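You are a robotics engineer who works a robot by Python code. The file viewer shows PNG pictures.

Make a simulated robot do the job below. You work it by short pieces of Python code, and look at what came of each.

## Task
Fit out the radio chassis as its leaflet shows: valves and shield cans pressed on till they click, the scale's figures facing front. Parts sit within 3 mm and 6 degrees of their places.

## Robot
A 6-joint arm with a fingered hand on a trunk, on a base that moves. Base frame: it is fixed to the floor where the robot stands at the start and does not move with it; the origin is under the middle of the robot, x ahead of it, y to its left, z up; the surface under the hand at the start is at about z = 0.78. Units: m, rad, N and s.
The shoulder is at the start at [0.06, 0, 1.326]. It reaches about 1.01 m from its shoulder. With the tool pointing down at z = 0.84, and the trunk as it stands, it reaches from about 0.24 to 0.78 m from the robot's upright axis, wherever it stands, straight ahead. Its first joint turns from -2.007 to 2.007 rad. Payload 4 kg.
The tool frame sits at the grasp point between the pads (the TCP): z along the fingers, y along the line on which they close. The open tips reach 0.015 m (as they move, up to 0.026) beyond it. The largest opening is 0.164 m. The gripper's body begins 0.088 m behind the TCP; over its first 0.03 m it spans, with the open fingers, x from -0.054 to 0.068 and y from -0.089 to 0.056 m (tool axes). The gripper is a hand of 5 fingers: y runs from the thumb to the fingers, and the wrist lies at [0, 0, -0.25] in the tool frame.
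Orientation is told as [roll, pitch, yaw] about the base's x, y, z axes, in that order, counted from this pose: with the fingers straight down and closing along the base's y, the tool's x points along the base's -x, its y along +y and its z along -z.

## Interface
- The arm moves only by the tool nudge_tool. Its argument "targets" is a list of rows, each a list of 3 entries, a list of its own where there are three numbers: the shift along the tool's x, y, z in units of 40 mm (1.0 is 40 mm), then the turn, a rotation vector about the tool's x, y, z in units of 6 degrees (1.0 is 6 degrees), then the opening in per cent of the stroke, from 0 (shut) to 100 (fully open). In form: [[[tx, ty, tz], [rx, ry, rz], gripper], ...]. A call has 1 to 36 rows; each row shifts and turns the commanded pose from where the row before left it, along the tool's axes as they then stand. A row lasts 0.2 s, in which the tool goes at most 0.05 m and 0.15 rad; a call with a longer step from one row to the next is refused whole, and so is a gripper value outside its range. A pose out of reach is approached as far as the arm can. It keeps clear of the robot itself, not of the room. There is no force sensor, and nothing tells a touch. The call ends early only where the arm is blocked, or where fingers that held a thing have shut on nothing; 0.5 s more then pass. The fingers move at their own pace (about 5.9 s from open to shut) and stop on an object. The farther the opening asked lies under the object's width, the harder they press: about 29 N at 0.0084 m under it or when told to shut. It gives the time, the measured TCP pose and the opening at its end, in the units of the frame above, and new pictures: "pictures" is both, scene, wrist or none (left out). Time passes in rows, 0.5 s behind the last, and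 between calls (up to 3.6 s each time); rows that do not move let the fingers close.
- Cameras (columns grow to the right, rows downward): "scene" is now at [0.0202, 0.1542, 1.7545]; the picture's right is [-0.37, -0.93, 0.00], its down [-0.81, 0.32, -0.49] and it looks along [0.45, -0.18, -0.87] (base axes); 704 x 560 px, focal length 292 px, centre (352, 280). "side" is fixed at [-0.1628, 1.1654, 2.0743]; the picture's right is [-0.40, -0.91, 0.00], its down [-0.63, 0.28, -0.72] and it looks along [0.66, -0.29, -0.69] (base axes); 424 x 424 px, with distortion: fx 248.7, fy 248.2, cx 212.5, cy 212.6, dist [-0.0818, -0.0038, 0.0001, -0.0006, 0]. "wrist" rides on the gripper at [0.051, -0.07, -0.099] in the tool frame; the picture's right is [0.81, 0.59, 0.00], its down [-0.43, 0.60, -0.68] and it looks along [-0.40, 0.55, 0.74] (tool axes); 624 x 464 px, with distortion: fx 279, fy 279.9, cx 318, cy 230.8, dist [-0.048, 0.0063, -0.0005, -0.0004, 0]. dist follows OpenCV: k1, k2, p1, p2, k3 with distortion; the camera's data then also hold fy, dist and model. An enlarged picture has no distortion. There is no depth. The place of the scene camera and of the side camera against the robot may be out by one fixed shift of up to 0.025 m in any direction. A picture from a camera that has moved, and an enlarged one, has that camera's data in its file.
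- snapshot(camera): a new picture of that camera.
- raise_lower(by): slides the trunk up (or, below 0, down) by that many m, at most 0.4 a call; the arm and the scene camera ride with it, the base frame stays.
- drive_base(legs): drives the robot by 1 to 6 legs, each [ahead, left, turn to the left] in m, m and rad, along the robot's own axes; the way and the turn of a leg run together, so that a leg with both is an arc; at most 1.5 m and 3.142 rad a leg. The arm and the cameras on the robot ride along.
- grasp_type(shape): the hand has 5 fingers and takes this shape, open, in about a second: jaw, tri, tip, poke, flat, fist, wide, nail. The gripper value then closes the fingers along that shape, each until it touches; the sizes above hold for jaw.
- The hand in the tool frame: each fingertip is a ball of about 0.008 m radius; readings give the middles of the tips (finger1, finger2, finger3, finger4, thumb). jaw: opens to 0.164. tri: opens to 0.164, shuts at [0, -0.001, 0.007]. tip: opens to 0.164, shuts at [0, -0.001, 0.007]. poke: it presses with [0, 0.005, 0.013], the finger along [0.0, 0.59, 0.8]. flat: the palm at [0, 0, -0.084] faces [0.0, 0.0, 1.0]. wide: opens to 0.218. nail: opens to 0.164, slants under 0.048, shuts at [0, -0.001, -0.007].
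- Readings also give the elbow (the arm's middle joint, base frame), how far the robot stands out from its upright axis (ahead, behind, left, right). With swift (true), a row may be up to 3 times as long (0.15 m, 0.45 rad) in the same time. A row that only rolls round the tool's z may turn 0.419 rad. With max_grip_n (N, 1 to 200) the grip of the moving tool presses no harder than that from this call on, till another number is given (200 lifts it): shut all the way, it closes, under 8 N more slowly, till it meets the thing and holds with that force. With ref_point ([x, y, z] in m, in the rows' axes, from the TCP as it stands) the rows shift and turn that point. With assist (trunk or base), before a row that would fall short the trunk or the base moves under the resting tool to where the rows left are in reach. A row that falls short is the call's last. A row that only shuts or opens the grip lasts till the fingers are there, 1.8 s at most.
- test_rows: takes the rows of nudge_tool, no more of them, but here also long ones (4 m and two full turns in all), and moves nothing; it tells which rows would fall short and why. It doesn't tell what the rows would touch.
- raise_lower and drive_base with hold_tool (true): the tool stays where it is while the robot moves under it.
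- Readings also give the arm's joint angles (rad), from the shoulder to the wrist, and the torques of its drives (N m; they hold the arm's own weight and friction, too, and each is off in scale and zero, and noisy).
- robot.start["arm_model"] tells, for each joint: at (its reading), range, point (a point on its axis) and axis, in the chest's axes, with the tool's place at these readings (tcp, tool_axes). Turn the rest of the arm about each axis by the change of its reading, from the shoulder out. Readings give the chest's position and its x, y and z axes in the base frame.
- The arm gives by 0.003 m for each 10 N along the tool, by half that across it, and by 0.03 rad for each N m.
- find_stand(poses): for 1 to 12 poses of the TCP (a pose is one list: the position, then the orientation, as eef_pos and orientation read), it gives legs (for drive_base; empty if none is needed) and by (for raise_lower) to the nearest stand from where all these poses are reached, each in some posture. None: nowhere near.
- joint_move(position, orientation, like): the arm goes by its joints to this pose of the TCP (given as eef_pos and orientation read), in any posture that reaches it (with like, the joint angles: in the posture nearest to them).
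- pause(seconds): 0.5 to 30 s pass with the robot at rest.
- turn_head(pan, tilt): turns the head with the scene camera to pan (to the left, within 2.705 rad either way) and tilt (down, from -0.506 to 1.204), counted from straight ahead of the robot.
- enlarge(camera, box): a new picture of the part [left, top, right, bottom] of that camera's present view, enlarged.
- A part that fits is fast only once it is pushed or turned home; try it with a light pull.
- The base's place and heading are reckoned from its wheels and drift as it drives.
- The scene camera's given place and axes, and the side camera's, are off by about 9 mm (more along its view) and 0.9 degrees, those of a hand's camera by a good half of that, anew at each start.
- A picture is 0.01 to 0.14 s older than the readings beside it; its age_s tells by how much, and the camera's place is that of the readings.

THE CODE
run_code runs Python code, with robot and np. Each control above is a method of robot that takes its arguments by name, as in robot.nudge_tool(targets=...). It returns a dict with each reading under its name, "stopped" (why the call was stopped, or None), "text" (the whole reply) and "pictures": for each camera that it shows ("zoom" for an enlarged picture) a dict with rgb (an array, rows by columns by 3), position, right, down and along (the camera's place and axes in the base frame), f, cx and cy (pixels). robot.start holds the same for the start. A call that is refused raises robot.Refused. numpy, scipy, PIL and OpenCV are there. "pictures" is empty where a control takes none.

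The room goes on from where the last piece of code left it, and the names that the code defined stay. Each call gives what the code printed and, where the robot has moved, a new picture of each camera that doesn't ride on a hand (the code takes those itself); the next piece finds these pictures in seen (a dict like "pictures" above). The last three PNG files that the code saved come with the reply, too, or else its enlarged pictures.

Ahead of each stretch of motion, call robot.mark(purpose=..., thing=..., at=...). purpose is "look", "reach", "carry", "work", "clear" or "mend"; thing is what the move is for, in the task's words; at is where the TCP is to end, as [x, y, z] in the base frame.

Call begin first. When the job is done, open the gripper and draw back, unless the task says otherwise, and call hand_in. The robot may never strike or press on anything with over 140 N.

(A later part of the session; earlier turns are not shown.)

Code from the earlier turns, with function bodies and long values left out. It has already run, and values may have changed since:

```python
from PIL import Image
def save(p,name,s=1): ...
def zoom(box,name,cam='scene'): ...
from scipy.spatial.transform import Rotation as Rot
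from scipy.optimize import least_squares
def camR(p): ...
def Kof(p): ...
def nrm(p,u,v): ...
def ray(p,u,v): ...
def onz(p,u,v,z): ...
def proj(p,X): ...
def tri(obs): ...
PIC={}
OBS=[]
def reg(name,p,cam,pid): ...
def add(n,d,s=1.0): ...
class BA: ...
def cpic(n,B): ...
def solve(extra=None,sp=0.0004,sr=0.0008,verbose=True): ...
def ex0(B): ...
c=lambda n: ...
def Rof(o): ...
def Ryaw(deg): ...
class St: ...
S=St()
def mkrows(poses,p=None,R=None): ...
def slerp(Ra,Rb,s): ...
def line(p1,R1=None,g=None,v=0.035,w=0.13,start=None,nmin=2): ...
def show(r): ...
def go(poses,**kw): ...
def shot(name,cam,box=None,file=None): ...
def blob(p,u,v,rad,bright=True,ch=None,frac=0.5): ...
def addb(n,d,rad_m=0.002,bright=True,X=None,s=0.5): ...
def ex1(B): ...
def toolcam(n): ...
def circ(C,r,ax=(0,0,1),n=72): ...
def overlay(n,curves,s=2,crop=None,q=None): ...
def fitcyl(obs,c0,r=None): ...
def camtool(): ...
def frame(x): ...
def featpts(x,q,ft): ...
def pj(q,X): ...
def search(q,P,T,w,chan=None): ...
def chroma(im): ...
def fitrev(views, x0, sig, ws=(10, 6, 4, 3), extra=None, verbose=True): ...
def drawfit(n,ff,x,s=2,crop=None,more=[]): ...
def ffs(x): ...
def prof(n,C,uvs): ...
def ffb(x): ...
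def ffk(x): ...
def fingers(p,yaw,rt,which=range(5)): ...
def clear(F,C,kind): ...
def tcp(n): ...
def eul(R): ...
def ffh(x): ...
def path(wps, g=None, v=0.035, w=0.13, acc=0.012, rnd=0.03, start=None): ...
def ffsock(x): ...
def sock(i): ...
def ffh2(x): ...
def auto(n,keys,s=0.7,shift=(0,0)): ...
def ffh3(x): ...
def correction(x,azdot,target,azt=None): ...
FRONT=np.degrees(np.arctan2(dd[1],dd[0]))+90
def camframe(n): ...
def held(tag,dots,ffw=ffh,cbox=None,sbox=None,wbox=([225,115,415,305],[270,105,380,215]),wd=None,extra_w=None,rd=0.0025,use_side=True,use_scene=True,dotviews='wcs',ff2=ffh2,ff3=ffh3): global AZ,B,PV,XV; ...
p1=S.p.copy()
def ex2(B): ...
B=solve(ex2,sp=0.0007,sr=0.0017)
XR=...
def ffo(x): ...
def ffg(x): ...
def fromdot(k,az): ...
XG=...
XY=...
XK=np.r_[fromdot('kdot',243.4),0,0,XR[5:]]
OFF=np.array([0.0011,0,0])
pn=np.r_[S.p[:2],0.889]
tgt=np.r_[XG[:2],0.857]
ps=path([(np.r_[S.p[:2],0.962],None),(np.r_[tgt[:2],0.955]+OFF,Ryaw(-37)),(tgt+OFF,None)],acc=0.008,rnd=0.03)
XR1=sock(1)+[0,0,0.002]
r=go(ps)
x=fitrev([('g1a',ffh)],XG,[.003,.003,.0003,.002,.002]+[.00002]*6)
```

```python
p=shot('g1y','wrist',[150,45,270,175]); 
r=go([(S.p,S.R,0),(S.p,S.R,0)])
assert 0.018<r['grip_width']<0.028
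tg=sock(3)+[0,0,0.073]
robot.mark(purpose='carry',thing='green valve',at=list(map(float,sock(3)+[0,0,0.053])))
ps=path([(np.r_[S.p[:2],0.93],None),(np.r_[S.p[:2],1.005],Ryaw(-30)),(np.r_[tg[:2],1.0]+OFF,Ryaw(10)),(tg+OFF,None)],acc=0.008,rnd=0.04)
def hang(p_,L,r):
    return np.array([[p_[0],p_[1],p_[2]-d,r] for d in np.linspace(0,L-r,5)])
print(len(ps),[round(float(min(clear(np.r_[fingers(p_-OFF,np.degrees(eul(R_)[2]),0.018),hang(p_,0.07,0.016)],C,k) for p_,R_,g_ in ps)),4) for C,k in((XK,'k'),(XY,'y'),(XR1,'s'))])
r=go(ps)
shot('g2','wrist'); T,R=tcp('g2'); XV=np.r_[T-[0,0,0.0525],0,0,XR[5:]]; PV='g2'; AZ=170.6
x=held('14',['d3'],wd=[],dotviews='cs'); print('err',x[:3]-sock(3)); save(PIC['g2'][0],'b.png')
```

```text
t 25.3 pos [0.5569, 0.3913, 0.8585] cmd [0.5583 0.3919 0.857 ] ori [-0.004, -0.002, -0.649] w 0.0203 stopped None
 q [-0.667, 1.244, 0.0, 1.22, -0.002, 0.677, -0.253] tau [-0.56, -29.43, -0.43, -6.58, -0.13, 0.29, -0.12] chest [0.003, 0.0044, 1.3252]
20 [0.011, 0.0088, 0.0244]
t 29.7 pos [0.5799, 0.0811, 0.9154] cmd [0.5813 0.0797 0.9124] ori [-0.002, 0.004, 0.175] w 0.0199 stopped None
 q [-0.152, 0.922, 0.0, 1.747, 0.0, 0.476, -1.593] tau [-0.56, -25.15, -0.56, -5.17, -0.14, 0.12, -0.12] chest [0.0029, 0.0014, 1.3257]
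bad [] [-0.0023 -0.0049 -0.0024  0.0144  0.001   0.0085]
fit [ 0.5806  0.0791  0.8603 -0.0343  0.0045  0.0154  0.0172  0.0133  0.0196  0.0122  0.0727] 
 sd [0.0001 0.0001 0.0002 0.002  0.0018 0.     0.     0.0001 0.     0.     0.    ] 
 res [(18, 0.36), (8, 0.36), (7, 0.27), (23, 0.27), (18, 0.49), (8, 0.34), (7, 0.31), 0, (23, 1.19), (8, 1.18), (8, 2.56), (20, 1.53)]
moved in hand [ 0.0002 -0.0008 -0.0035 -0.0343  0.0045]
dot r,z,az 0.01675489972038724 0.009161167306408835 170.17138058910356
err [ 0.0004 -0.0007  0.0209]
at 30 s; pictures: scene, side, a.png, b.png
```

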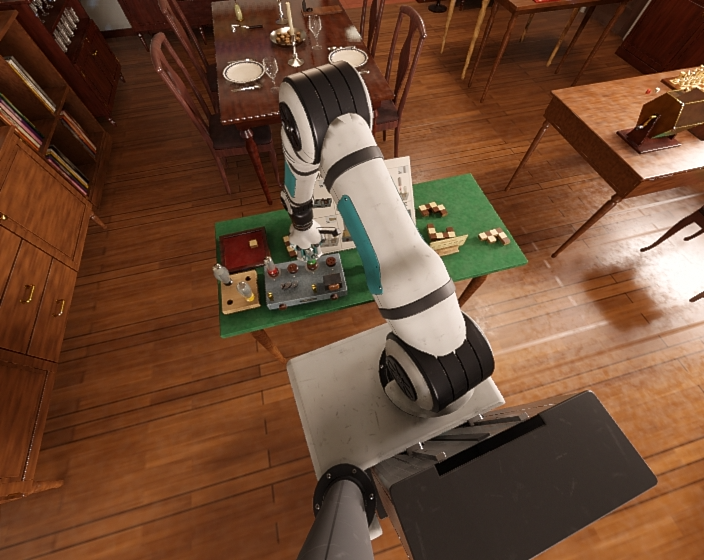

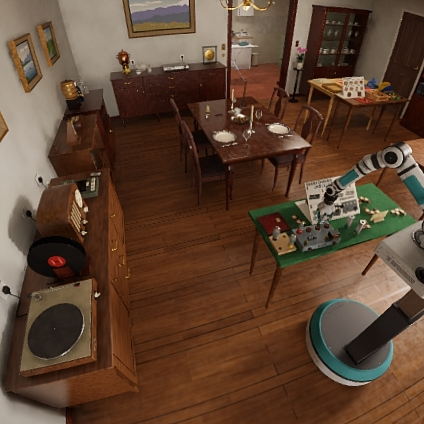

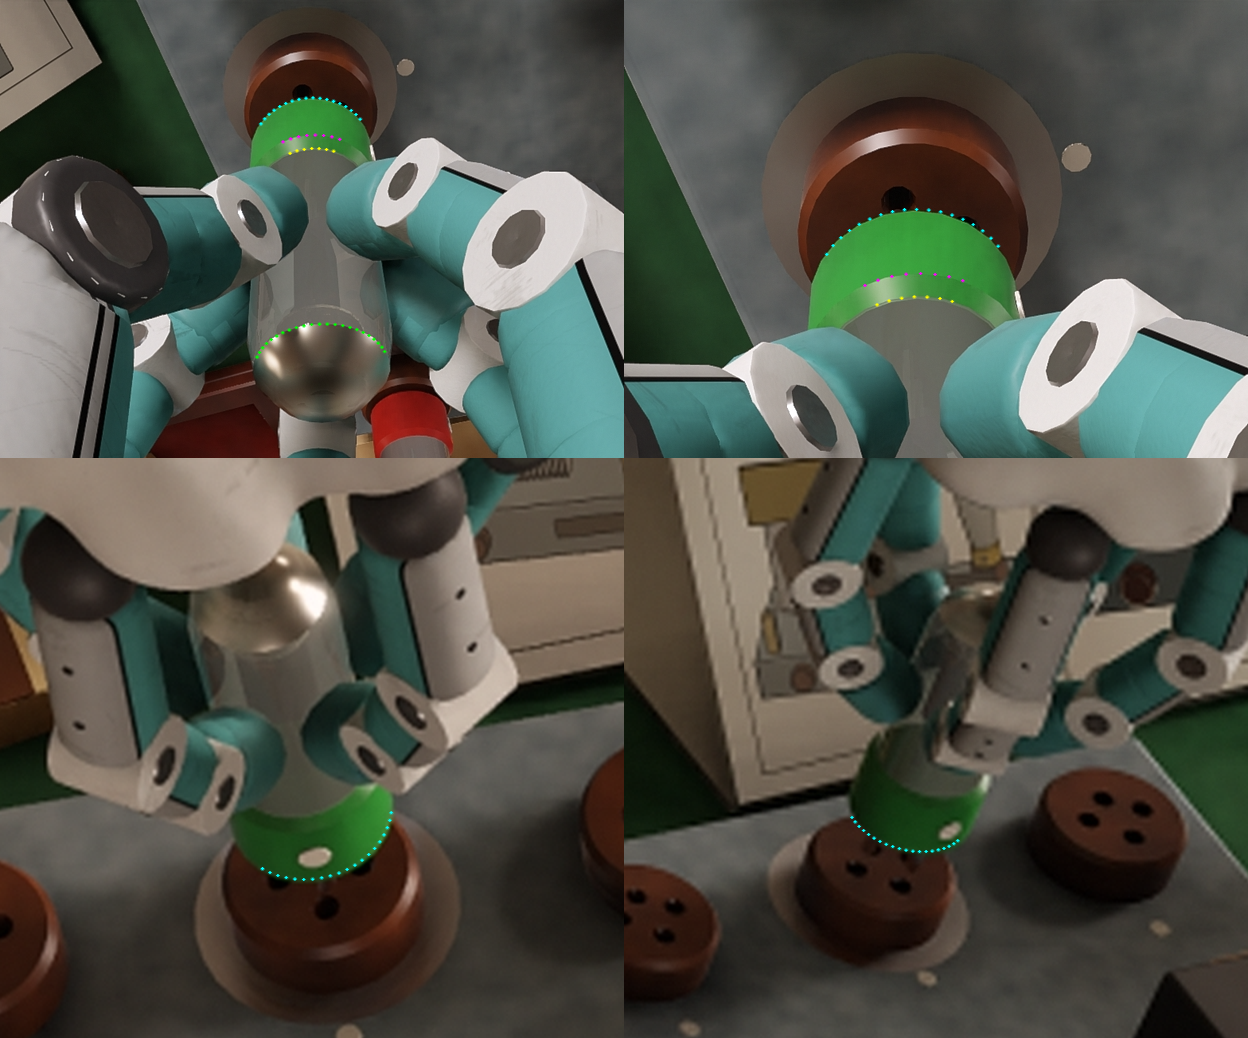

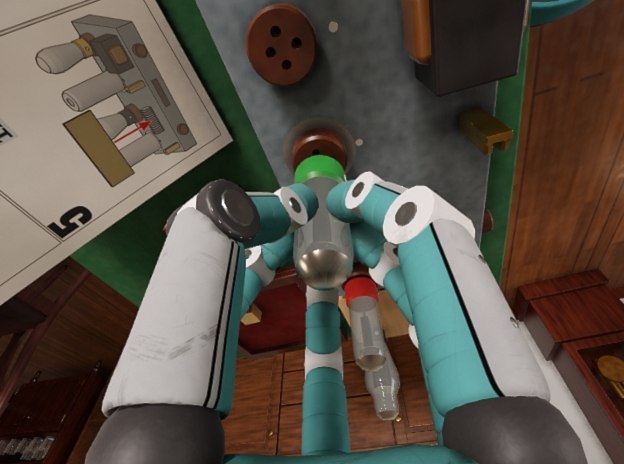

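```python
LOC={}
_cpic0=cpic
def cpic(n,B):
    q=_cpic0(n,B)
    if isinstance(n,str) and (PIC[n][1],PIC[n][2]) in LOC: q=adj(q,LOC[(PIC[n][1],PIC[n][2])])
    return q
def adj(q,e):
    q=dict(q); R=Rot.from_rotvec(e[3:]).as_matrix()@camR(q); q['position']=q['position']+e[:3]; q['right'],q['down'],q['along']=R.T; return q
def find(q,X,rad_m,bright):
    uv=proj(q,X); H,W=q['rgb'].shape[:2]; rad=rad_m*q['f']/((X-q['position'])@q['along'])
    if not(rad*1.3<uv[0]<W-rad*1.3 and rad*1.3<uv[1]<H-rad*1.3): return None
    b=blob(q,*uv,rad,bright)
    if b is None: return None
    b=blob(q,b[0],b[1],rad,bright)
    if b is None or np.hypot(b[0]-uv[0],b[1]-uv[1])>1.5*rad or not(0.55*rad<b[2]<1.5*rad): return None
    return np.array(b[:2])
def local(views):
    n0=views[0][0]; key=(PIC[n0][1],PIC[n0][2]); LOC.pop(key,None); M=[]
    for n,ks in views:
        q=cpic(n,B)
        for k in ks:
            uv=find(q,B.X[k],0.0021,k[0]!='h')
            if uv is not None: M.append((q,k,uv))
    sg=np.array([.001]*3+[.002]*3) if key[0]=='wrist' else np.array([.0005]*3+[.0007]*3)
    def f(e): return np.concatenate([(proj(adj(q,e),B.X[k])-uv)/(1 if key[0]=='wrist' else .4) for q,k,uv in M]+[e/sg])
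    s=least_squares(f,np.zeros(6),x_scale=.001,loss='soft_l1'); LOC[key]=s.x
    print('local',key,s.x,{k:round(float(np.hypot(*e)),1) for (q,k,uv),e in zip(M,s.fun[:-6].reshape(-1,2))})
def H(i): return ['h%d%s'%(i,c_) for c_ in 'FLRK']+['d%d'%i]
def zoomat(name,cam,X,h):
    q=cpic((robot.snapshot(camera=cam)['pictures'][cam],cam,-1),B); uv=proj(q,X); Hh,W=q['rgb'].shape[:2]
    u=np.clip(uv[0],h,W-h); v=np.clip(uv[1],h,Hh-h); return shot(name,cam,[u-h,v-h,u+h,v+h])
def dotpos(x): C,R=frame(x); return C+R@[0.0158*np.cos(x[11]),0.0158*np.sin(x[11]),0.0089]
def fitvalve(views,dotviews,x0):
    D=[]
    for n in dotviews:
        q=cpic(n,B); uv=find(q,dotpos(x0),0.0024,True)
        if uv is None: print('no dot',n)
        else: D.append((q,uv))
    ex=lambda y:np.concatenate([(proj(q,dotpos(y))-uv)*1.5 for q,uv in D]*4) if D else np.zeros(1)
    x=fitrev(views,x0,[.003,.003,.003,.05,.05]+[.000003]*6+[.2],ws=(8,6,4,3,3),extra=ex)
    print(' dot res',(ex(x)[:2*len(D)]/1.5).round(2),'az',np.degrees(x[11])); return x
def panel(items,x):
    im=Image.new('RGB',(1248,458+580))
    for (n,ff,s,crop),p_ in zip(items,[(0,0),(624,0),(0,458),(624,458)]): im.paste(drawfit(n,ff,x,s,crop),p_)
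    im.save('a.png')
zoomat('w14c','wrist',sock(4)+[-.008,0,0],50)
local([('w14b',['d3']),('w14c',H(4))]); local([('c14',H(2)+H(4)+['d3','h3F'])]); local([('s14',H(2)+H(4)+['d3','h3F','h3L'])])
def ffc(x):
    rb,zb,rg,zg,rc,zc_=x[5:11]
    return [('c',rb,0,-60,60,'chroma'),('c',rc,zc_,-70,70),('c',rg,zg,-20,30,'chroma')]
x=fitvalve([('w14a',ffh),('w14b',ffh),('c14',ffc),('s14',ffh3)],['c14','s14'],np.r_[XV[:5],XR[5:11],np.radians(170.2)])
print('err',x[:3]-sock(3))
panel([('w14a',ffh,1,None),('w14b',ffh,1,None),('c14',ffc,2,[200,130,512,420]),('s14',ffc,2,[56,60,368,350])],x)
```

```text
local ('wrist', 14) [-0.0006  0.0006 -0.0019 -0.0003  0.0005  0.0002] {'d3': 0.6, 'h4F': 0.5, 'h4L': 0.2, 'h4R': 0.5, 'h4K': 0.5, 'd4': 0.3}
local ('scene', 14) [-0.0001 -0.      0.0002  0.     -0.     -0.0002] {'h2F': 0.8, 'h2L': 0.4, 'h2R': 0.5, 'h2K': 0.8, 'd2': 0.4, 'h4F': 0.2, 'h4L': 0.6, 'h4R': 0.2, 'h4K': 0.1, 'd4': 0.7, 'd3': 0.2, 'h3F': 1.1}
local ('side', 14) [ 0.0001  0.      0.      0.0002 -0.0004 -0.0003] {'h2F': 0.4, 'h2L': 0.4, 'h2R': 0.8, 'h2K': 0.5, 'd2': 0.6, 'h4F': 0.4, 'h4L': 0.8, 'h4R': 0.2, 'h4K': 0.3, 'd4': 0.7, 'd3': 0.7, 'h3F': 0.2, 'h3L': 0.1}
fit [ 0.5797  0.0788  0.8605 -0.0207 -0.0012  0.0154  0.0172  0.0135  0.0196  0.0122  0.0727  2.9421] 
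 sd [0.0001 0.0001 0.0001 0.0013 0.0016 0.     0.     0.     0.     0.     0.     0.008 ] 
 res [(18, 0.51), (8, 0.24), (7, 0.24), (22, 0.4), (18, 0.25), (8, 0.61), (7, 0.49), 0, (20, 0.26), (23, 0.49), (8, 0.36), (20, 0.25)]
 dot res [-0.05  0.47  0.11 -0.22] az 168.56739764997036
err [-0.0005 -0.0009  0.0211]
at 30 s; pictures: a.png
```

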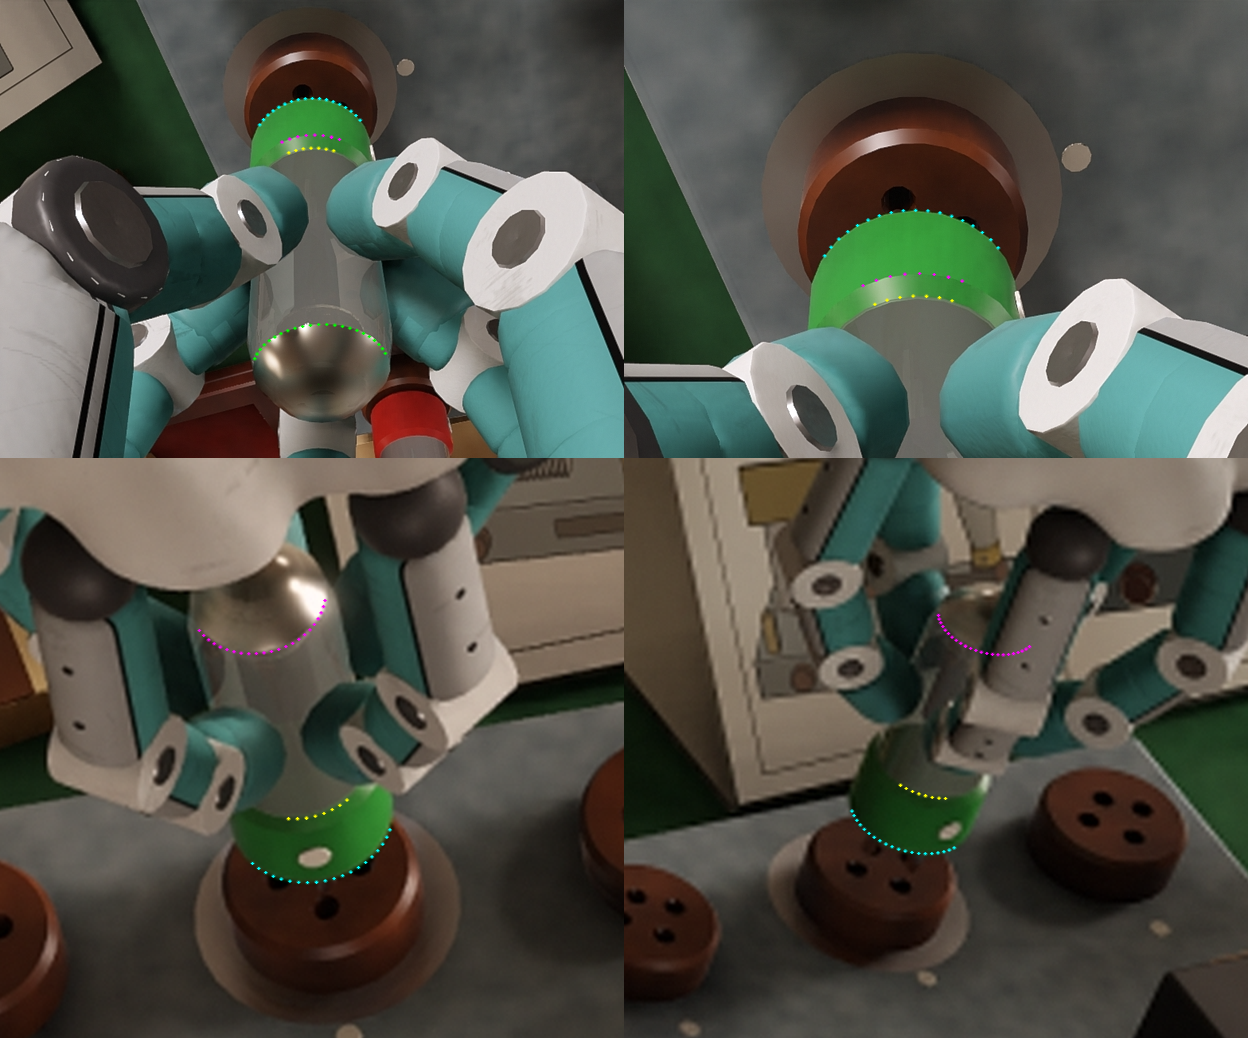

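```python
XV=x.copy(); PV='w14a'
def look(i,wl,cl,sl,ffw=ffh,ffc_=ffc,ffs_=ffh3,dv='cs',wsock=None,wbox=([225,115,415,305],[270,105,380,215])):
    global XV,PV
    t=str(S.pid); wa,wb,wc,cn,sn='w%sa'%t,'w%sb'%t,'w%sc'%t,'c'+t,'s'+t
    shot(wa,'wrist',wbox[0]); shot(wb,'wrist',wbox[1]); v=[(wb,wl)]
    if wsock: zoomat(wc,'wrist',np.mean([B.X[k] for k in wsock],0),55); v.append((wc,wsock))
    local(v)
    o0,Q0=camframe(PV); o1,Q1=camframe(wa); dR=Q1@Q0.T; C=o1+dR@(XV[:3]-o0); A=dR@frame(XV)[1][:,2]
    x=np.r_[C,-A[1],A[0],XV[5:11],XV[11]+np.arctan2(dR[1,0],dR[0,0])]
    zoomat(cn,'scene',C+[0,0,.01],32); zoomat(sn,'side',C+[0,0,.01],16); local([(cn,cl)]); local([(sn,sl)])
    y=fitvalve([(wa,ffw),(wb,ffw)]+([(cn,ffc_)] if ffc_ else [])+([(sn,ffs_)] if ffs_ else []),[n for n in(wb,cn,sn) if n[0] in dv],x)
    print('moved in hand',y[:5]-x[:5],'\nERR',y[:3]-sock(i),'tilt',y[3:5],'az',np.degrees(y[11])-FRONT)
    panel([(wa,ffw,1,None),(wb,ffw,1,None),(cn,ffc_ or ffh3,2,[200,110,512,400]),(sn,ffs_ or ffh3,2,[56,40,368,330])],y)
    XV=y; PV=wa; return y
def insert(i,h0,h1=0.0042):
    pa,Ra=correction(XV,np.degrees(XV[11]),sock(i)+[0,0,h0]); n=int(np.ceil((h0-h1)/0.003))
    robot.mark(purpose='work',thing=THING,at=list(map(float,pa-[0,0,h0-0.002])))
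    return go([((S.p+pa)/2,slerp(S.R,Ra,.5),0),(pa,Ra,0)]+[(pa-[0,0,(h0-h1)*k/n],Ra,0) for k in range(1,n+1)])
THING='green valve'
r=insert(3,0.018)
x=look(3,['d3'],H(2)+H(4)+['d3'],H(2)+H(4)+['d3'],wsock=H(4))
```

```text
t 31.5 pos [0.5808, 0.0799, 0.8972] cmd [0.5818 0.0796 0.8955] ori [0.02, -0.002, 0.214] w 0.0199 stopped None
 q [-0.14, 0.963, 0.0, 1.724, 0.051, 0.454, -1.689] tau [-0.39, -24.39, -0.04, -5.74, -0.2, -0.11, -0.1] chest [0.0025, 0.0014, 1.3257]
local ('wrist', 15) [ 0.0004 -0.0009 -0.0004 -0.0007 -0.0001 -0.0009] {'d3': 0.4, 'h4F': 0.5, 'h4L': 0.2, 'h4R': 0.3, 'h4K': 0.6, 'd4': 0.3}
local ('scene', 15) [-0.     -0.      0.      0.     -0.     -0.0002] {'h2F': 1.2, 'h2L': 0.1, 'h2R': 1.2, 'h2K': 1.4, 'd2': 1.5, 'h4F': 0.2, 'h4L': 0.6, 'h4R': 0.1, 'h4K': 0.0, 'd4': 0.2, 'd3': 0.0}
local ('side', 15) [ 0.0001  0.      0.0001  0.0004 -0.0006 -0.0005] {'h2F': 0.2, 'h2L': 0.7, 'h2R': 0.8, 'h2K': 0.5, 'd2': 1.0, 'h4F': 0.6, 'h4L': 0.8, 'h4R': 0.4, 'h4K': 0.4, 'd4': 1.1, 'd3': 1.0}
fit [ 0.5804  0.0796  0.8428 -0.0003  0.0107  0.0154  0.0172  0.0135  0.0196  0.0122  0.0727  3.0041] 
 sd [0.0001 0.0001 0.0002 0.0016 0.0014 0.     0.     0.     0.     0.     0.     0.01  ] 
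 res [(18, 0.5), (8, 0.25), (7, 0.25), (22, 0.25), (18, 0.25), (8, 0.75), (7, 0.75), 0, (20, 0.5), (22, 1.13), (8, 0.25), (20, 0.5)]
 dot res [ 0.17  0.82 -0.06  0.69] az 172.12022653105026
moved in hand [-0.0005  0.0002 -0.0003 -0.0005  0.0111] 
ERR [ 0.0002 -0.0001  0.0034] tilt [-0.0003  0.0107] az 1.4963159045487373
at 31 s; pictures: scene, side, a.png
```

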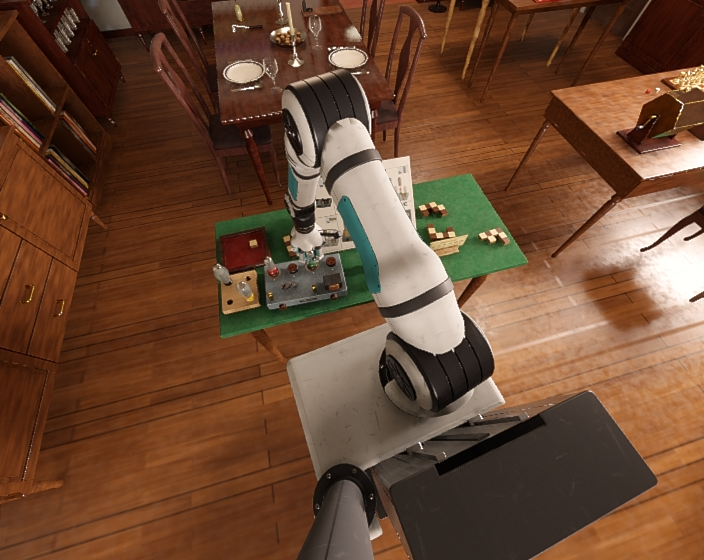

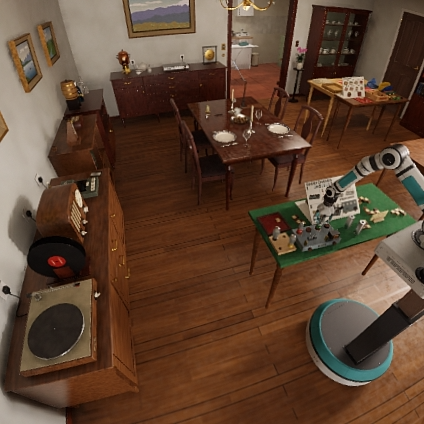

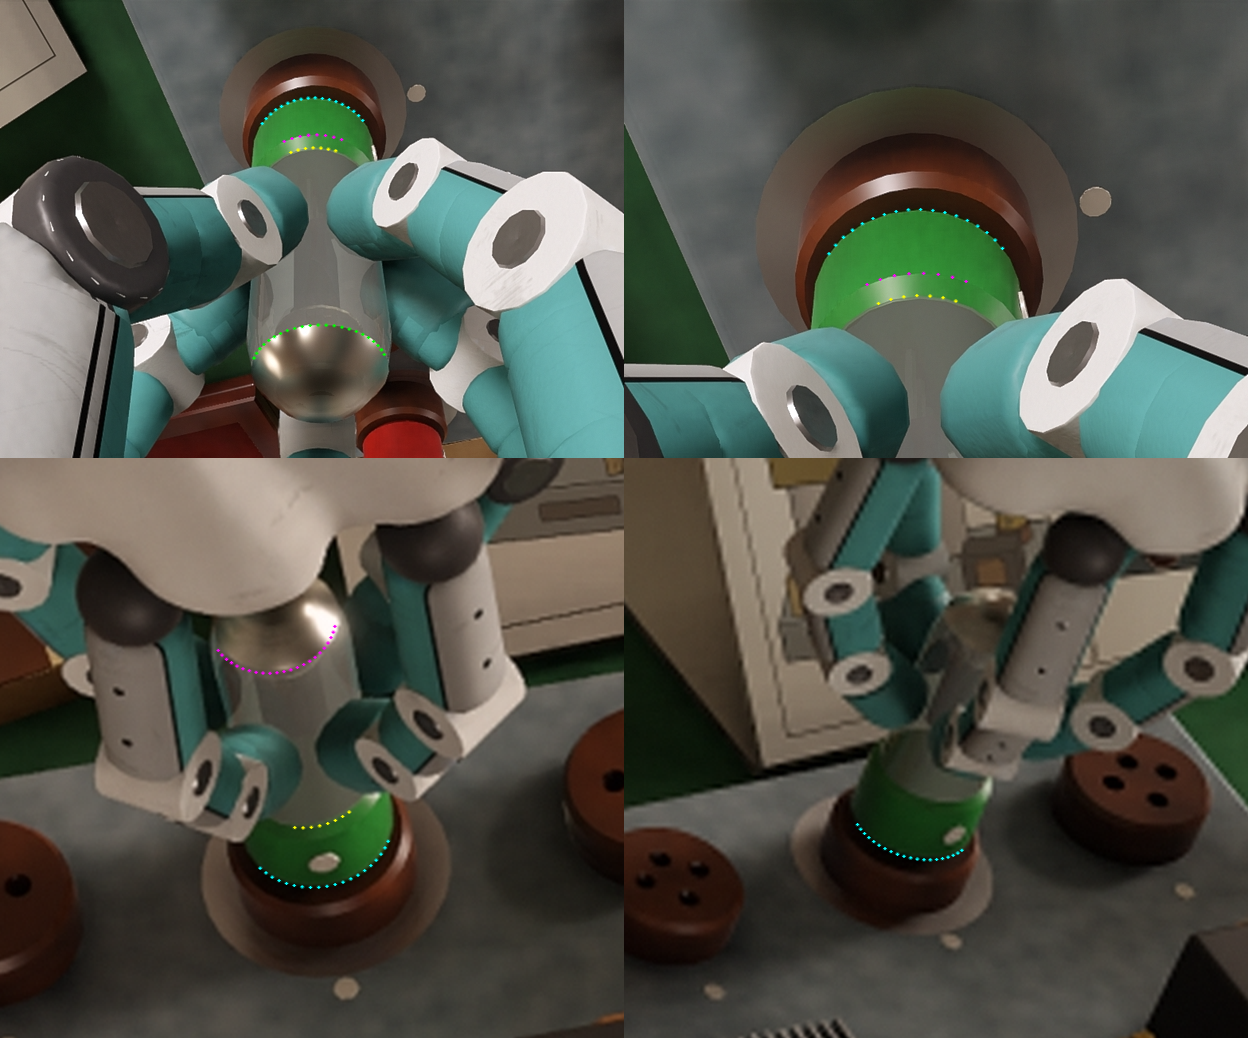

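```python
pin=S.p.copy(); R1=Rot.from_euler('z',np.radians(-0.7)).as_matrix()@S.R
r=go([(pin-[0,0,d],R1,0) for d in(0.002,0.005,0.008,0.011,0.013)])
x=look(3,['d3'],H(2)+H(4)+['d3'],H(2)+H(4)+['d3'],wsock=H(4))
r=go([(pin-[0,0,d],R1,0) for d in(0.008,0.003,0.0,-0.0012)])
x=look(3,['d3'],H(2)+H(4)+['d3'],H(2)+H(4)+['d3'],wsock=H(4))
```

```text
t 32.7 pos [0.5801, 0.0792, 0.8958] cmd [0.5818 0.0796 0.8825] ori [0.024, -0.002, 0.199] w 0.0209 stopped None
 q [-0.14, 0.977, 0.0, 1.709, 0.052, 0.456, -1.679] tau [1.28, -11.71, -0.31, -2.54, -0.37, -1.51, -0.18] chest [-0.0007, 0.0031, 1.3251]
local ('wrist', 16) [-0.0007 -0.0007 -0.0003 -0.0009  0.0005  0.0002] {'d3': 0.2, 'h4F': 0.5, 'h4L': 0.2, 'h4R': 0.4, 'h4K': 0.5, 'd4': 0.5}
local ('scene', 16) [-0.     -0.      0.      0.0001 -0.0001 -0.0004] {'h2F': 1.1, 'h2L': 0.6, 'h2R': 1.5, 'h2K': 0.9, 'd2': 0.8, 'h4F': 0.2, 'h4L': 0.4, 'h4R': 0.5, 'h4K': 0.5, 'd4': 0.5, 'd3': 0.7}
local ('side', 16) [ 0.0001  0.      0.0001  0.0003 -0.0005 -0.0004] {'h2F': 0.6, 'h2L': 0.5, 'h2R': 0.9, 'h2K': 0.7, 'd2': 0.3, 'h4F': 0.6, 'h4L': 0.9, 'h4R': 0.5, 'h4K': 0.7, 'd4': 1.1, 'd3': 1.1}
fit [ 0.5801  0.08    0.8417 -0.0103  0.0091  0.0154  0.0172  0.0135  0.0196  0.0122  0.0727  2.994 ] 
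 sd [0.0001 0.0001 0.0002 0.0016 0.0013 0.     0.     0.     0.     0.     0.     0.0098] 
 res [(18, 0.63), (7, 0.24), (7, 0.25), (22, 0.22), (18, 0.26), (7, 0.49), (7, 0.75), 0, (20, 0.49), (22, 1.03), (8, 0.27), (20, 0.26)]
 dot res [ 0.2   0.66 -0.09  0.73] az 171.54382464282054
moved in hand [-0.0002 -0.0002  0.0013 -0.011  -0.0014] 
ERR [-0.      0.0003  0.0023] tilt [-0.0103  0.0091] az 0.9199140163190123
t 33.6 pos [0.5787, 0.0801, 0.8969] cmd [0.5818 0.0796 0.8967] ori [0.022, 0.005, 0.201] w 0.0205 stopped None
 q [-0.14, 0.967, 0.0, 1.721, 0.051, 0.457, -1.677] tau [1.49, -27.98, -0.29, -5.98, -0.46, -0.07, -0.09] chest [0.0042, 0.0012, 1.3259]
local ('wrist', 17) [-0.0004 -0.001   0.0001 -0.001   0.0005  0.0007] {'d3': 0.3, 'h4F': 0.5, 'h4L': 0.3, 'h4R': 0.6, 'h4K': 0.4, 'd4': 0.6}
local ('scene', 17) [ 0.0001 -0.     -0.0001  0.     -0.0001 -0.0003] {'h2F': 1.4, 'h2L': 0.6, 'h2R': 1.1, 'h2K': 1.0, 'd2': 1.6, 'h4F': 0.2, 'h4L': 0.4, 'h4R': 0.3, 'h4K': 0.3, 'd4': 0.3, 'd3': 0.6}
local ('side', 17) [ 0.0001  0.      0.0001  0.0003 -0.0006 -0.0005] {'h2F': 0.3, 'h2L': 0.6, 'h2R': 0.9, 'h2K': 0.4, 'd2': 0.8, 'h4F': 0.6, 'h4L': 0.7, 'h4R': 0.4, 'h4K': 0.3, 'd4': 1.1, 'd3': 0.9}
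fit [ 0.5801  0.08    0.8417 -0.0095  0.0066  0.0154  0.0172  0.0135  0.0196  0.0122  0.0727  2.99  ] 
 sd [0.0001 0.0001 0.0002 0.0016 0.0014 0.     0.     0.     0.     0.     0.     0.0097] 
 res [(18, 0.51), (7, 0.25), (7, 0.24), (23, 0.22), (18, 0.26), (7, 0.74), (7, 0.74), 0, (20, 0.53), (22, 0.96), (8, 0.21), (20, 0.47)]
 dot res [0.1  0.66 0.03 0.62] az 171.3144607035867
moved in hand [ 0.0005 -0.0001 -0.0008  0.0019 -0.0075] 
ERR [-0.      0.0002  0.0023] tilt [-0.0095  0.0066] az 0.6905500770851631
at 34 s; pictures: scene, side, a.png
```

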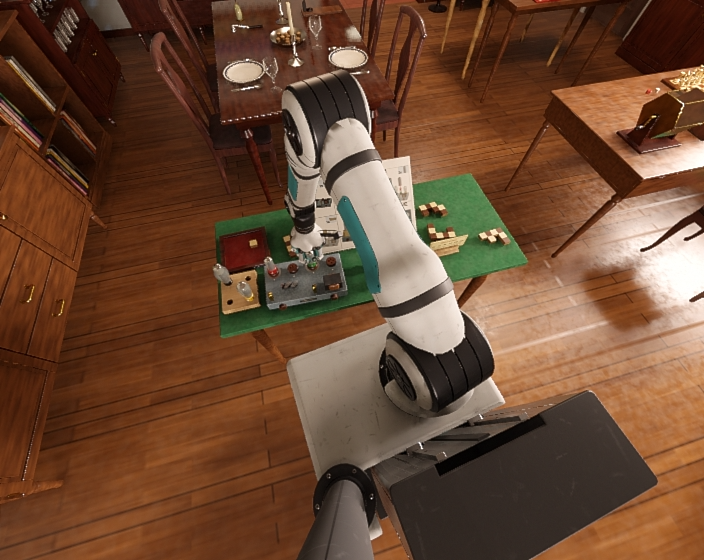

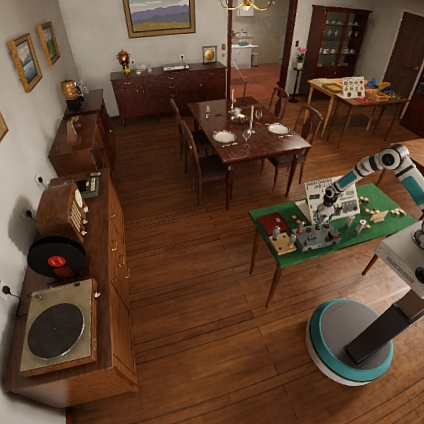

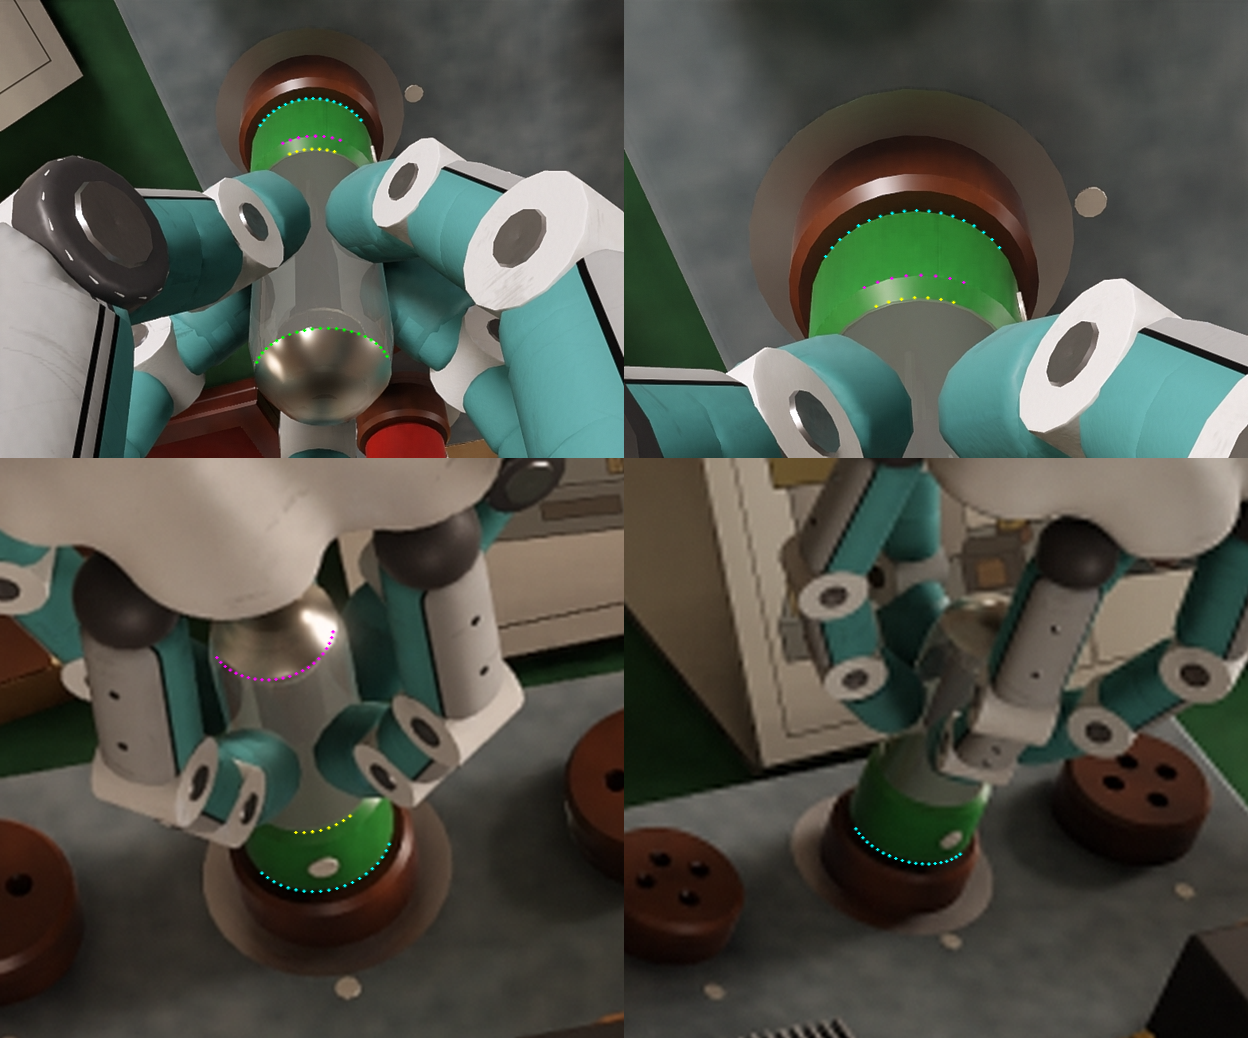

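```python
robot.mark(purpose='clear',thing='green valve',at=[float(S.p[0]),float(S.p[1]),0.965])
pn=S.p-[0,0,0.002]
r=go([(pn,S.R,0),(pn,S.R,24)])
tgt=np.r_[XY[:2]+[0.0003,0],0.880]
robot.mark(purpose='reach',thing='yellow valve',at=list(map(float,tgt)))
ps=path([(np.r_[S.p[:2],0.965],None),(np.r_[tgt[:2],0.962]+OFF,Ryaw(-8.5)),(tgt+OFF-[0,0,.0005],None)],acc=0.008,rnd=0.03,g=35)
XG1=sock(3)+[0,0,0.002]
print(len(ps),[round(float(min(clear(fingers(p_-OFF,np.degrees(eul(R_)[2]),0.0365),C,k) for p_,R_,g_ in ps)),4) for C,k in((XK,'k'),(XY,'y'),(XR1,'s'),(XG1,'s'))])
assert r['grip_width']>0.036
r=go(ps)
p=shot('y1','wrist',file='b.png'); p=shot('y1a','wrist',[225,100,415,300]); print(tcp('y1')[0])
def ffy0(x):
    rb,zb,rg,zg,rc,zc_=x[5:11]
    return [('c',rb,0,-55,55,'chroma'),('c',rb,zb,-35,35),('c',rg,zg,-35,35,'chroma')]
x=fitrev([('y1a',ffy0)],np.r_[XY[:2],0.8041,XY[3:]],[.003,.003,.0003,.002,.002]+[.00002]*6)
drawfit('y1a',ffy0,x,2).save('a.png')
zoomat('sy1','side',x[:3]+[0,0,.05],20); save(PIC['sy1'][0],'c.png')
```

```text
t 35.3 pos [0.5816, 0.0795, 0.8967] cmd [0.5818 0.0796 0.8947] ori [0.022, 0.0, 0.199] w 0.039 stopped None
 q [-0.141, 0.969, 0.0, 1.717, 0.047, 0.456, -1.672] tau [-0.52, -25.13, -0.22, -5.12, -0.13, 0.24, -0.17] chest [0.004, 0.0007, 1.3263]
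16 [0.0251, 0.0067, 0.0267, 0.013]
t 38.8 pos [0.5483, 0.322, 0.8821] cmd [0.5504 0.3219 0.8795] ori [0.0, -0.001, -0.143] w 0.057 stopped None
 q [-0.581, 1.093, 0.0, 1.48, 0.0, 0.564, -0.846] tau [-0.27, -27.74, -0.47, -5.85, -0.06, 0.2, -0.21] chest [0.0014, 0.0026, 1.3255]
[0.5495 0.3222 0.8822]
fit [ 0.5495  0.323   0.8041 -0.0006  0.0006  0.0154  0.0172  0.0135  0.0196  0.0122  0.0727] 
 sd [0.0001 0.0001 0.0003 0.002  0.0021 0.     0.     0.     0.     0.     0.    ] 
 res [(18, 0.18), (11, 1.1), (10, 0.24)]
at 39 s; pictures: scene, side, b.png, a.png, c.png
```

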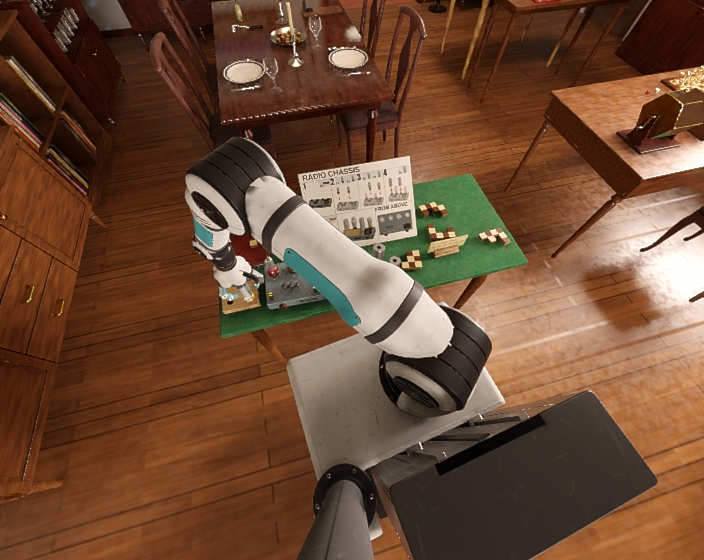

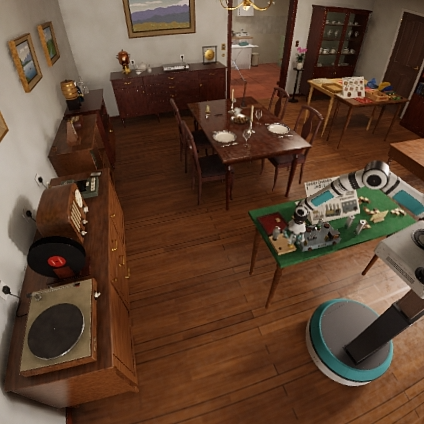

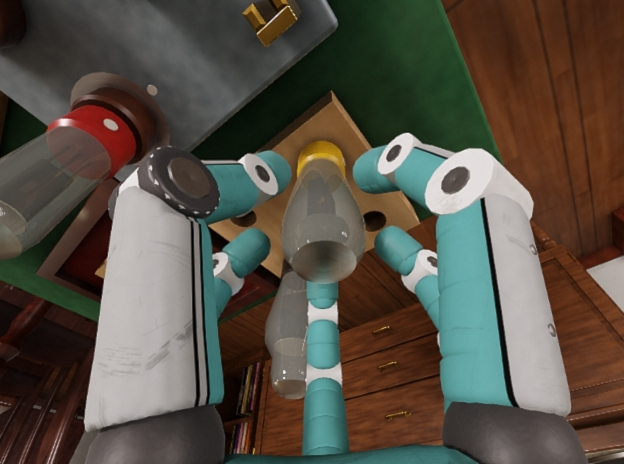

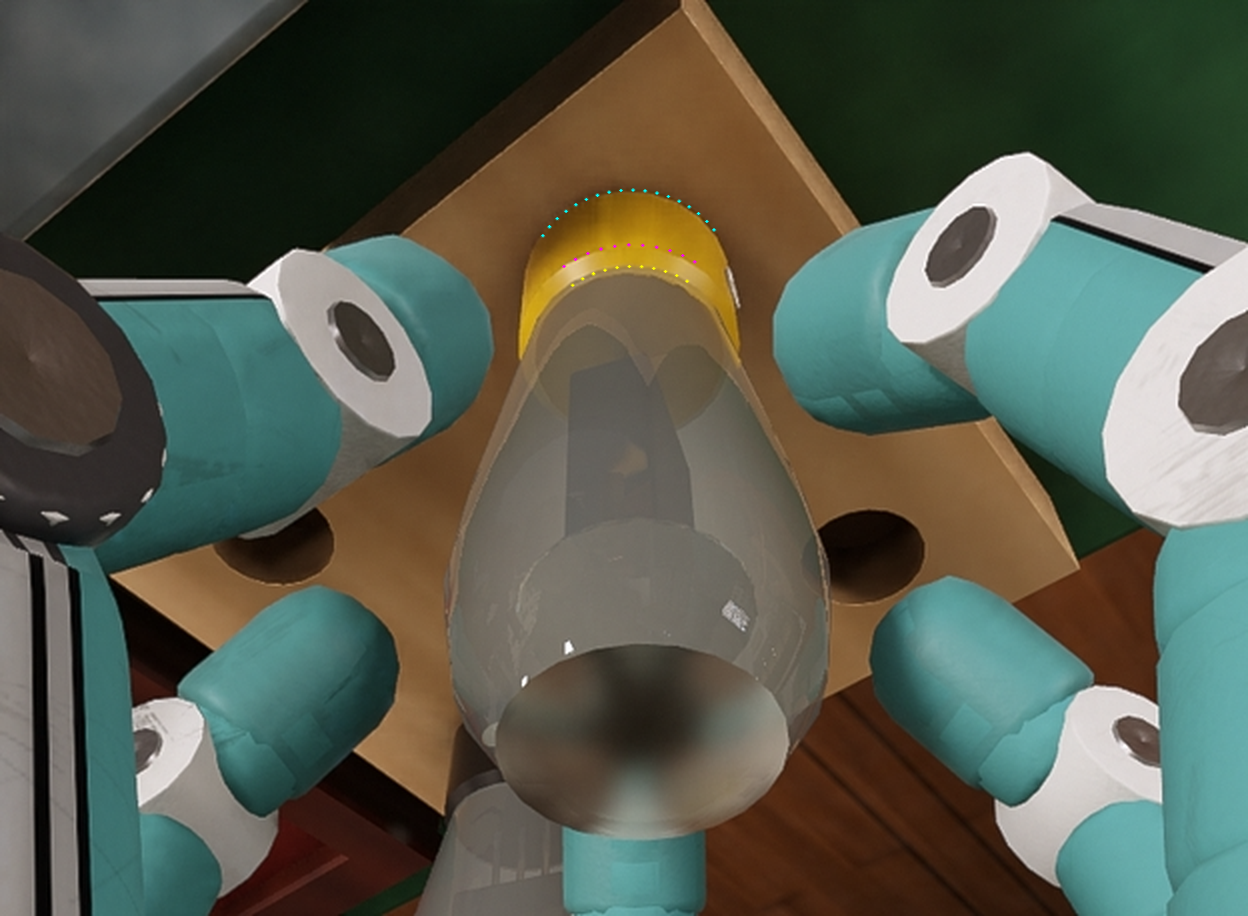

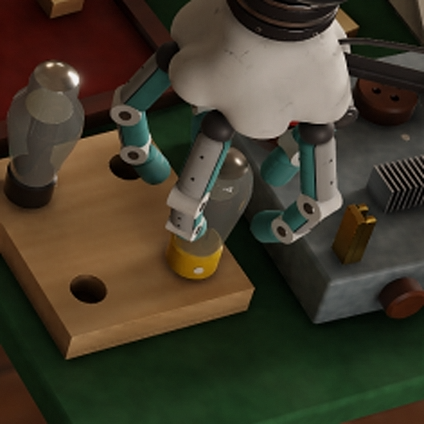

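```python
shot('y1p','wrist',[215,0,325,82],'b.png'); shot('y1d','wrist',[70,55,190,165]); shot('y1k','wrist',[230,255,350,410],'c.png')
local([('y1d',['d1'])])
def capfit(n,X,uvs):
    q=cpic(n,B)
    def f(y): return [np.hypot(*(onz(q,u,v,X[2]+y[1])[:2]-X[:2]))-y[0] for u,v in uvs]
    s=least_squares(f,[.015,.09],x_scale=.001); return s.x
x=fitrev([('y1a',ffy0)],np.r_[XY[:2],0.8041,XY[3:]],[.003,.003,.0003,.002,.002]+[.00002]*6)
cp=capfit('y1a',x,[(248,368),(270,334),(320,321.5),(370,334),(394,368)]); print(cp)
def ffy(x):
    rb,zb,rg,zg,rc,zc_=x[5:11]
    return [('c',rb,0,-55,55,'chroma'),('c',rg,zg,-35,35,'chroma'),('c',rc,zc_,-70,70)]
XY=fitrev([('y1a',ffy),('zv',ffy),('w0c',ffy),('w2b',ffy)],np.r_[x[:9],cp],[.003,.003,.0003,.001,.001]+[.00002]*2+[.001]*4,ws=(6,4,3,3))
drawfit('y1a',ffy,XY,1).save('a.png')
print(prof('y1a',XY,[(239,235),(226,275),(222.5,310),(227,350),(240,380)]),prof('y1a',XY,[(395,230),(410,270),(415,305),(412,345),(398,378)]))
```

```text
local ('wrist', 19) [-0.0009 -0.0001 -0.0004  0.      0.0006 -0.0001] {'d1': 0.1}
fit [ 0.5484  0.3228  0.8041 -0.0005  0.0005  0.0154  0.0172  0.0135  0.0196  0.0122  0.0727] 
 sd [0.0001 0.0001 0.0003 0.002  0.0021 0.     0.     0.     0.     0.     0.    ] 
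 res [(18, 0.18), (11, 1.08), (10, 0.27)]
[0.0142 0.0928]
fit [ 0.5491  0.3224  0.8029 -0.0095  0.0032  0.0154  0.0172  0.0132  0.0199  0.0142  0.0928] 
 sd [0.0001 0.0001 0.0002 0.0018 0.0013 0.     0.     0.0001 0.0003 0.0001 0.0002] 
 res [(18, 0.9), (11, 0.75), (23, 0.49), (18, 0.22), (11, 0.26), (22, 0.74), (18, 0.01), (11, 0.04), (23, 0.2), (18, 0.86), (11, 0.25), (10, 0.52)]
[(0.0184, 0.0547), (0.0201, 0.0706), (0.0198, 0.0818), (0.0179, 0.0926), (0.0148, 0.0994)] [(0.0197, 0.0551), (0.0213, 0.0711), (0.0209, 0.0822), (0.0189, 0.0928), (0.0153, 0.0999)]
at 39 s; pictures: b.png, c.png, a.png
```

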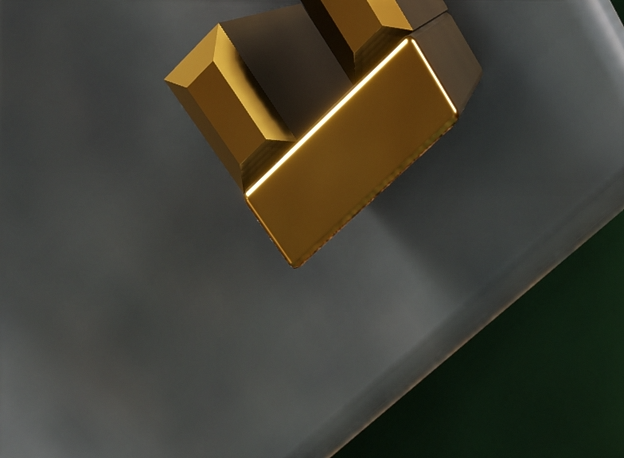

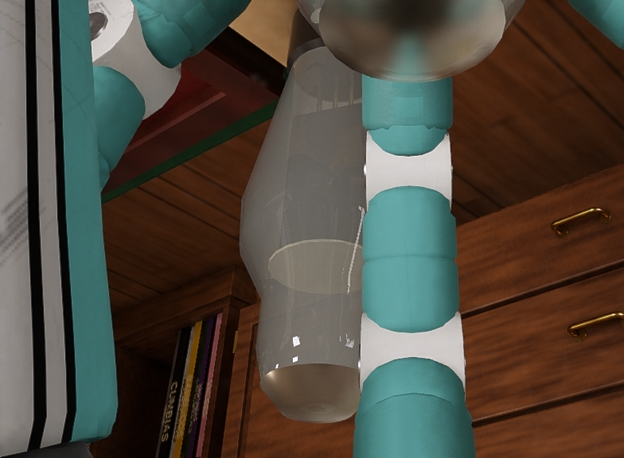

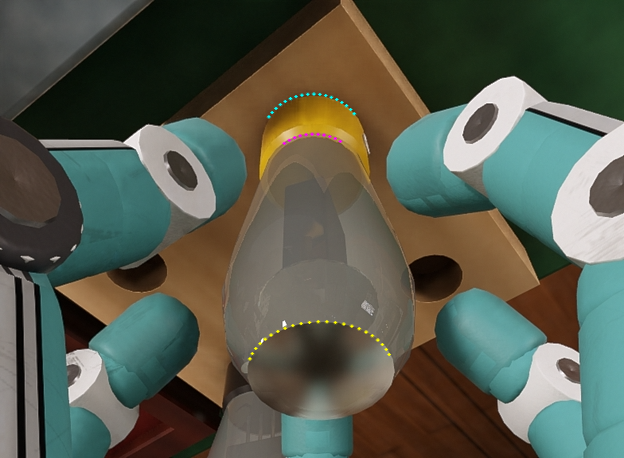

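```python
pg=S.p+[0,0.0005,0]
r=go([(pg,S.R,30),(pg,S.R,0),(pg,S.R,0)])
assert 0.028<r['grip_width']<0.044
THING='yellow valve'
tg=sock(4)+[0,0,0.0755+0.024]
robot.mark(purpose='carry',thing=THING,at=list(map(float,sock(4)+[0,0,0.078])))
ps=path([(np.r_[S.p[:2],0.99],None),(np.r_[0.556,0.17,1.03],Ryaw(1)),(np.r_[tg[:2],1.03]+OFF,Ryaw(10.5)),(tg+OFF,None)],acc=0.008,rnd=0.04)
print(len(ps),[round(float(min(clear(np.r_[fingers(p_-OFF,np.degrees(eul(R_)[2]),0.026),hang(p_,0.095,0.02)],C,k) for p_,R_,g_ in ps)),4) for C,k in((XK,'k'),(XG1,'s'),(XR1,'s'))])
r=go(ps)
shot('y2','wrist',file='b.png'); T,R=tcp('y2'); XV=np.r_[S.p-OFF-[0,0,0.0755],0,0,0.0154,0.0172,0.0132,0.0199,0.0142,0.0922,np.radians(FRONT)]; PV='y2'
def ffyc(x):
    rb,zb,rg,zg,rc,zc_=x[5:11]
    return [('c',rb,0,-60,60),('c',rg,zg,-30,30,'chroma')]
def ffyw(x):
    rb,zb,rg,zg,rc,zc_=x[5:11]
    return [('c',rb,0,-55,55),('c',rg,zg,-35,35,'chroma'),('c',rc,zc_,-70,70)]
def ffb0(x): return [('c',x[5],0,-60,60)]
x=look(4,['d4','h4R'],H(2)+['d3','d4','h4F'],['d2','d3','d4','h4F'],ffw=ffyw,ffc_=ffyc,ffs_=ffb0,wbox=([225,100,415,300],[270,90,380,200]))
```

```text
t 40.0 pos [0.5492, 0.3225, 0.8816] cmd [0.5504 0.3224 0.8795] ori [0.0, -0.001, -0.145] w 0.0472 stopped None
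 q [-0.583, 1.094, 0.0, 1.478, 0.0, 0.565, -0.845] tau [-0.46, -27.46, -0.42, -6.56, -0.15, 0.26, -0.08] chest [0.0013, 0.0025, 1.3255]
Traceback (most recent call last):
  File "code36", line 3, in <module>
    assert 0.028<r['grip_width']<0.044
           ^^^^^^^^^^^^^^^^^^^^^^^^^^^
AssertionError
at 40 s; pictures: scene, side
```

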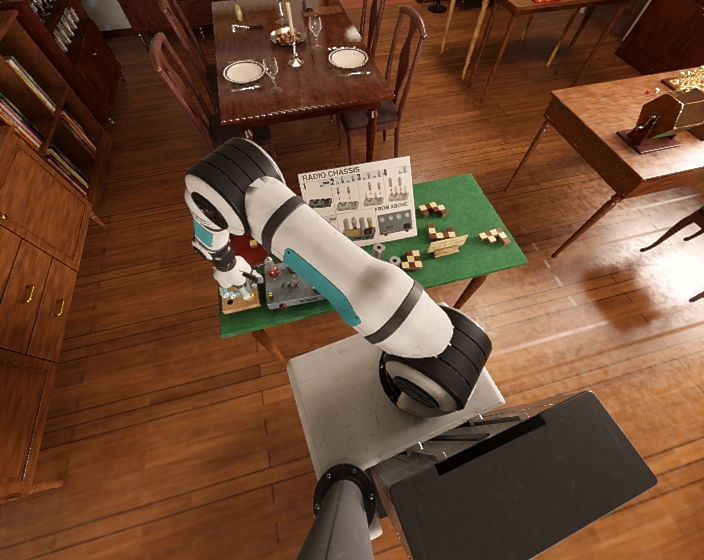

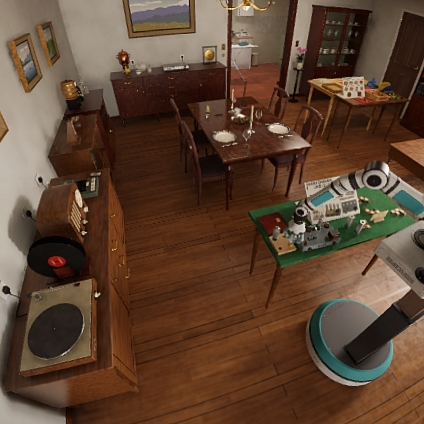

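```python
r=robot.snapshot(camera='wrist'); print(r['text']); save(r['pictures']['wrist'],'a.png')
```

```text
taken
at 40 s; pictures: a.png
```

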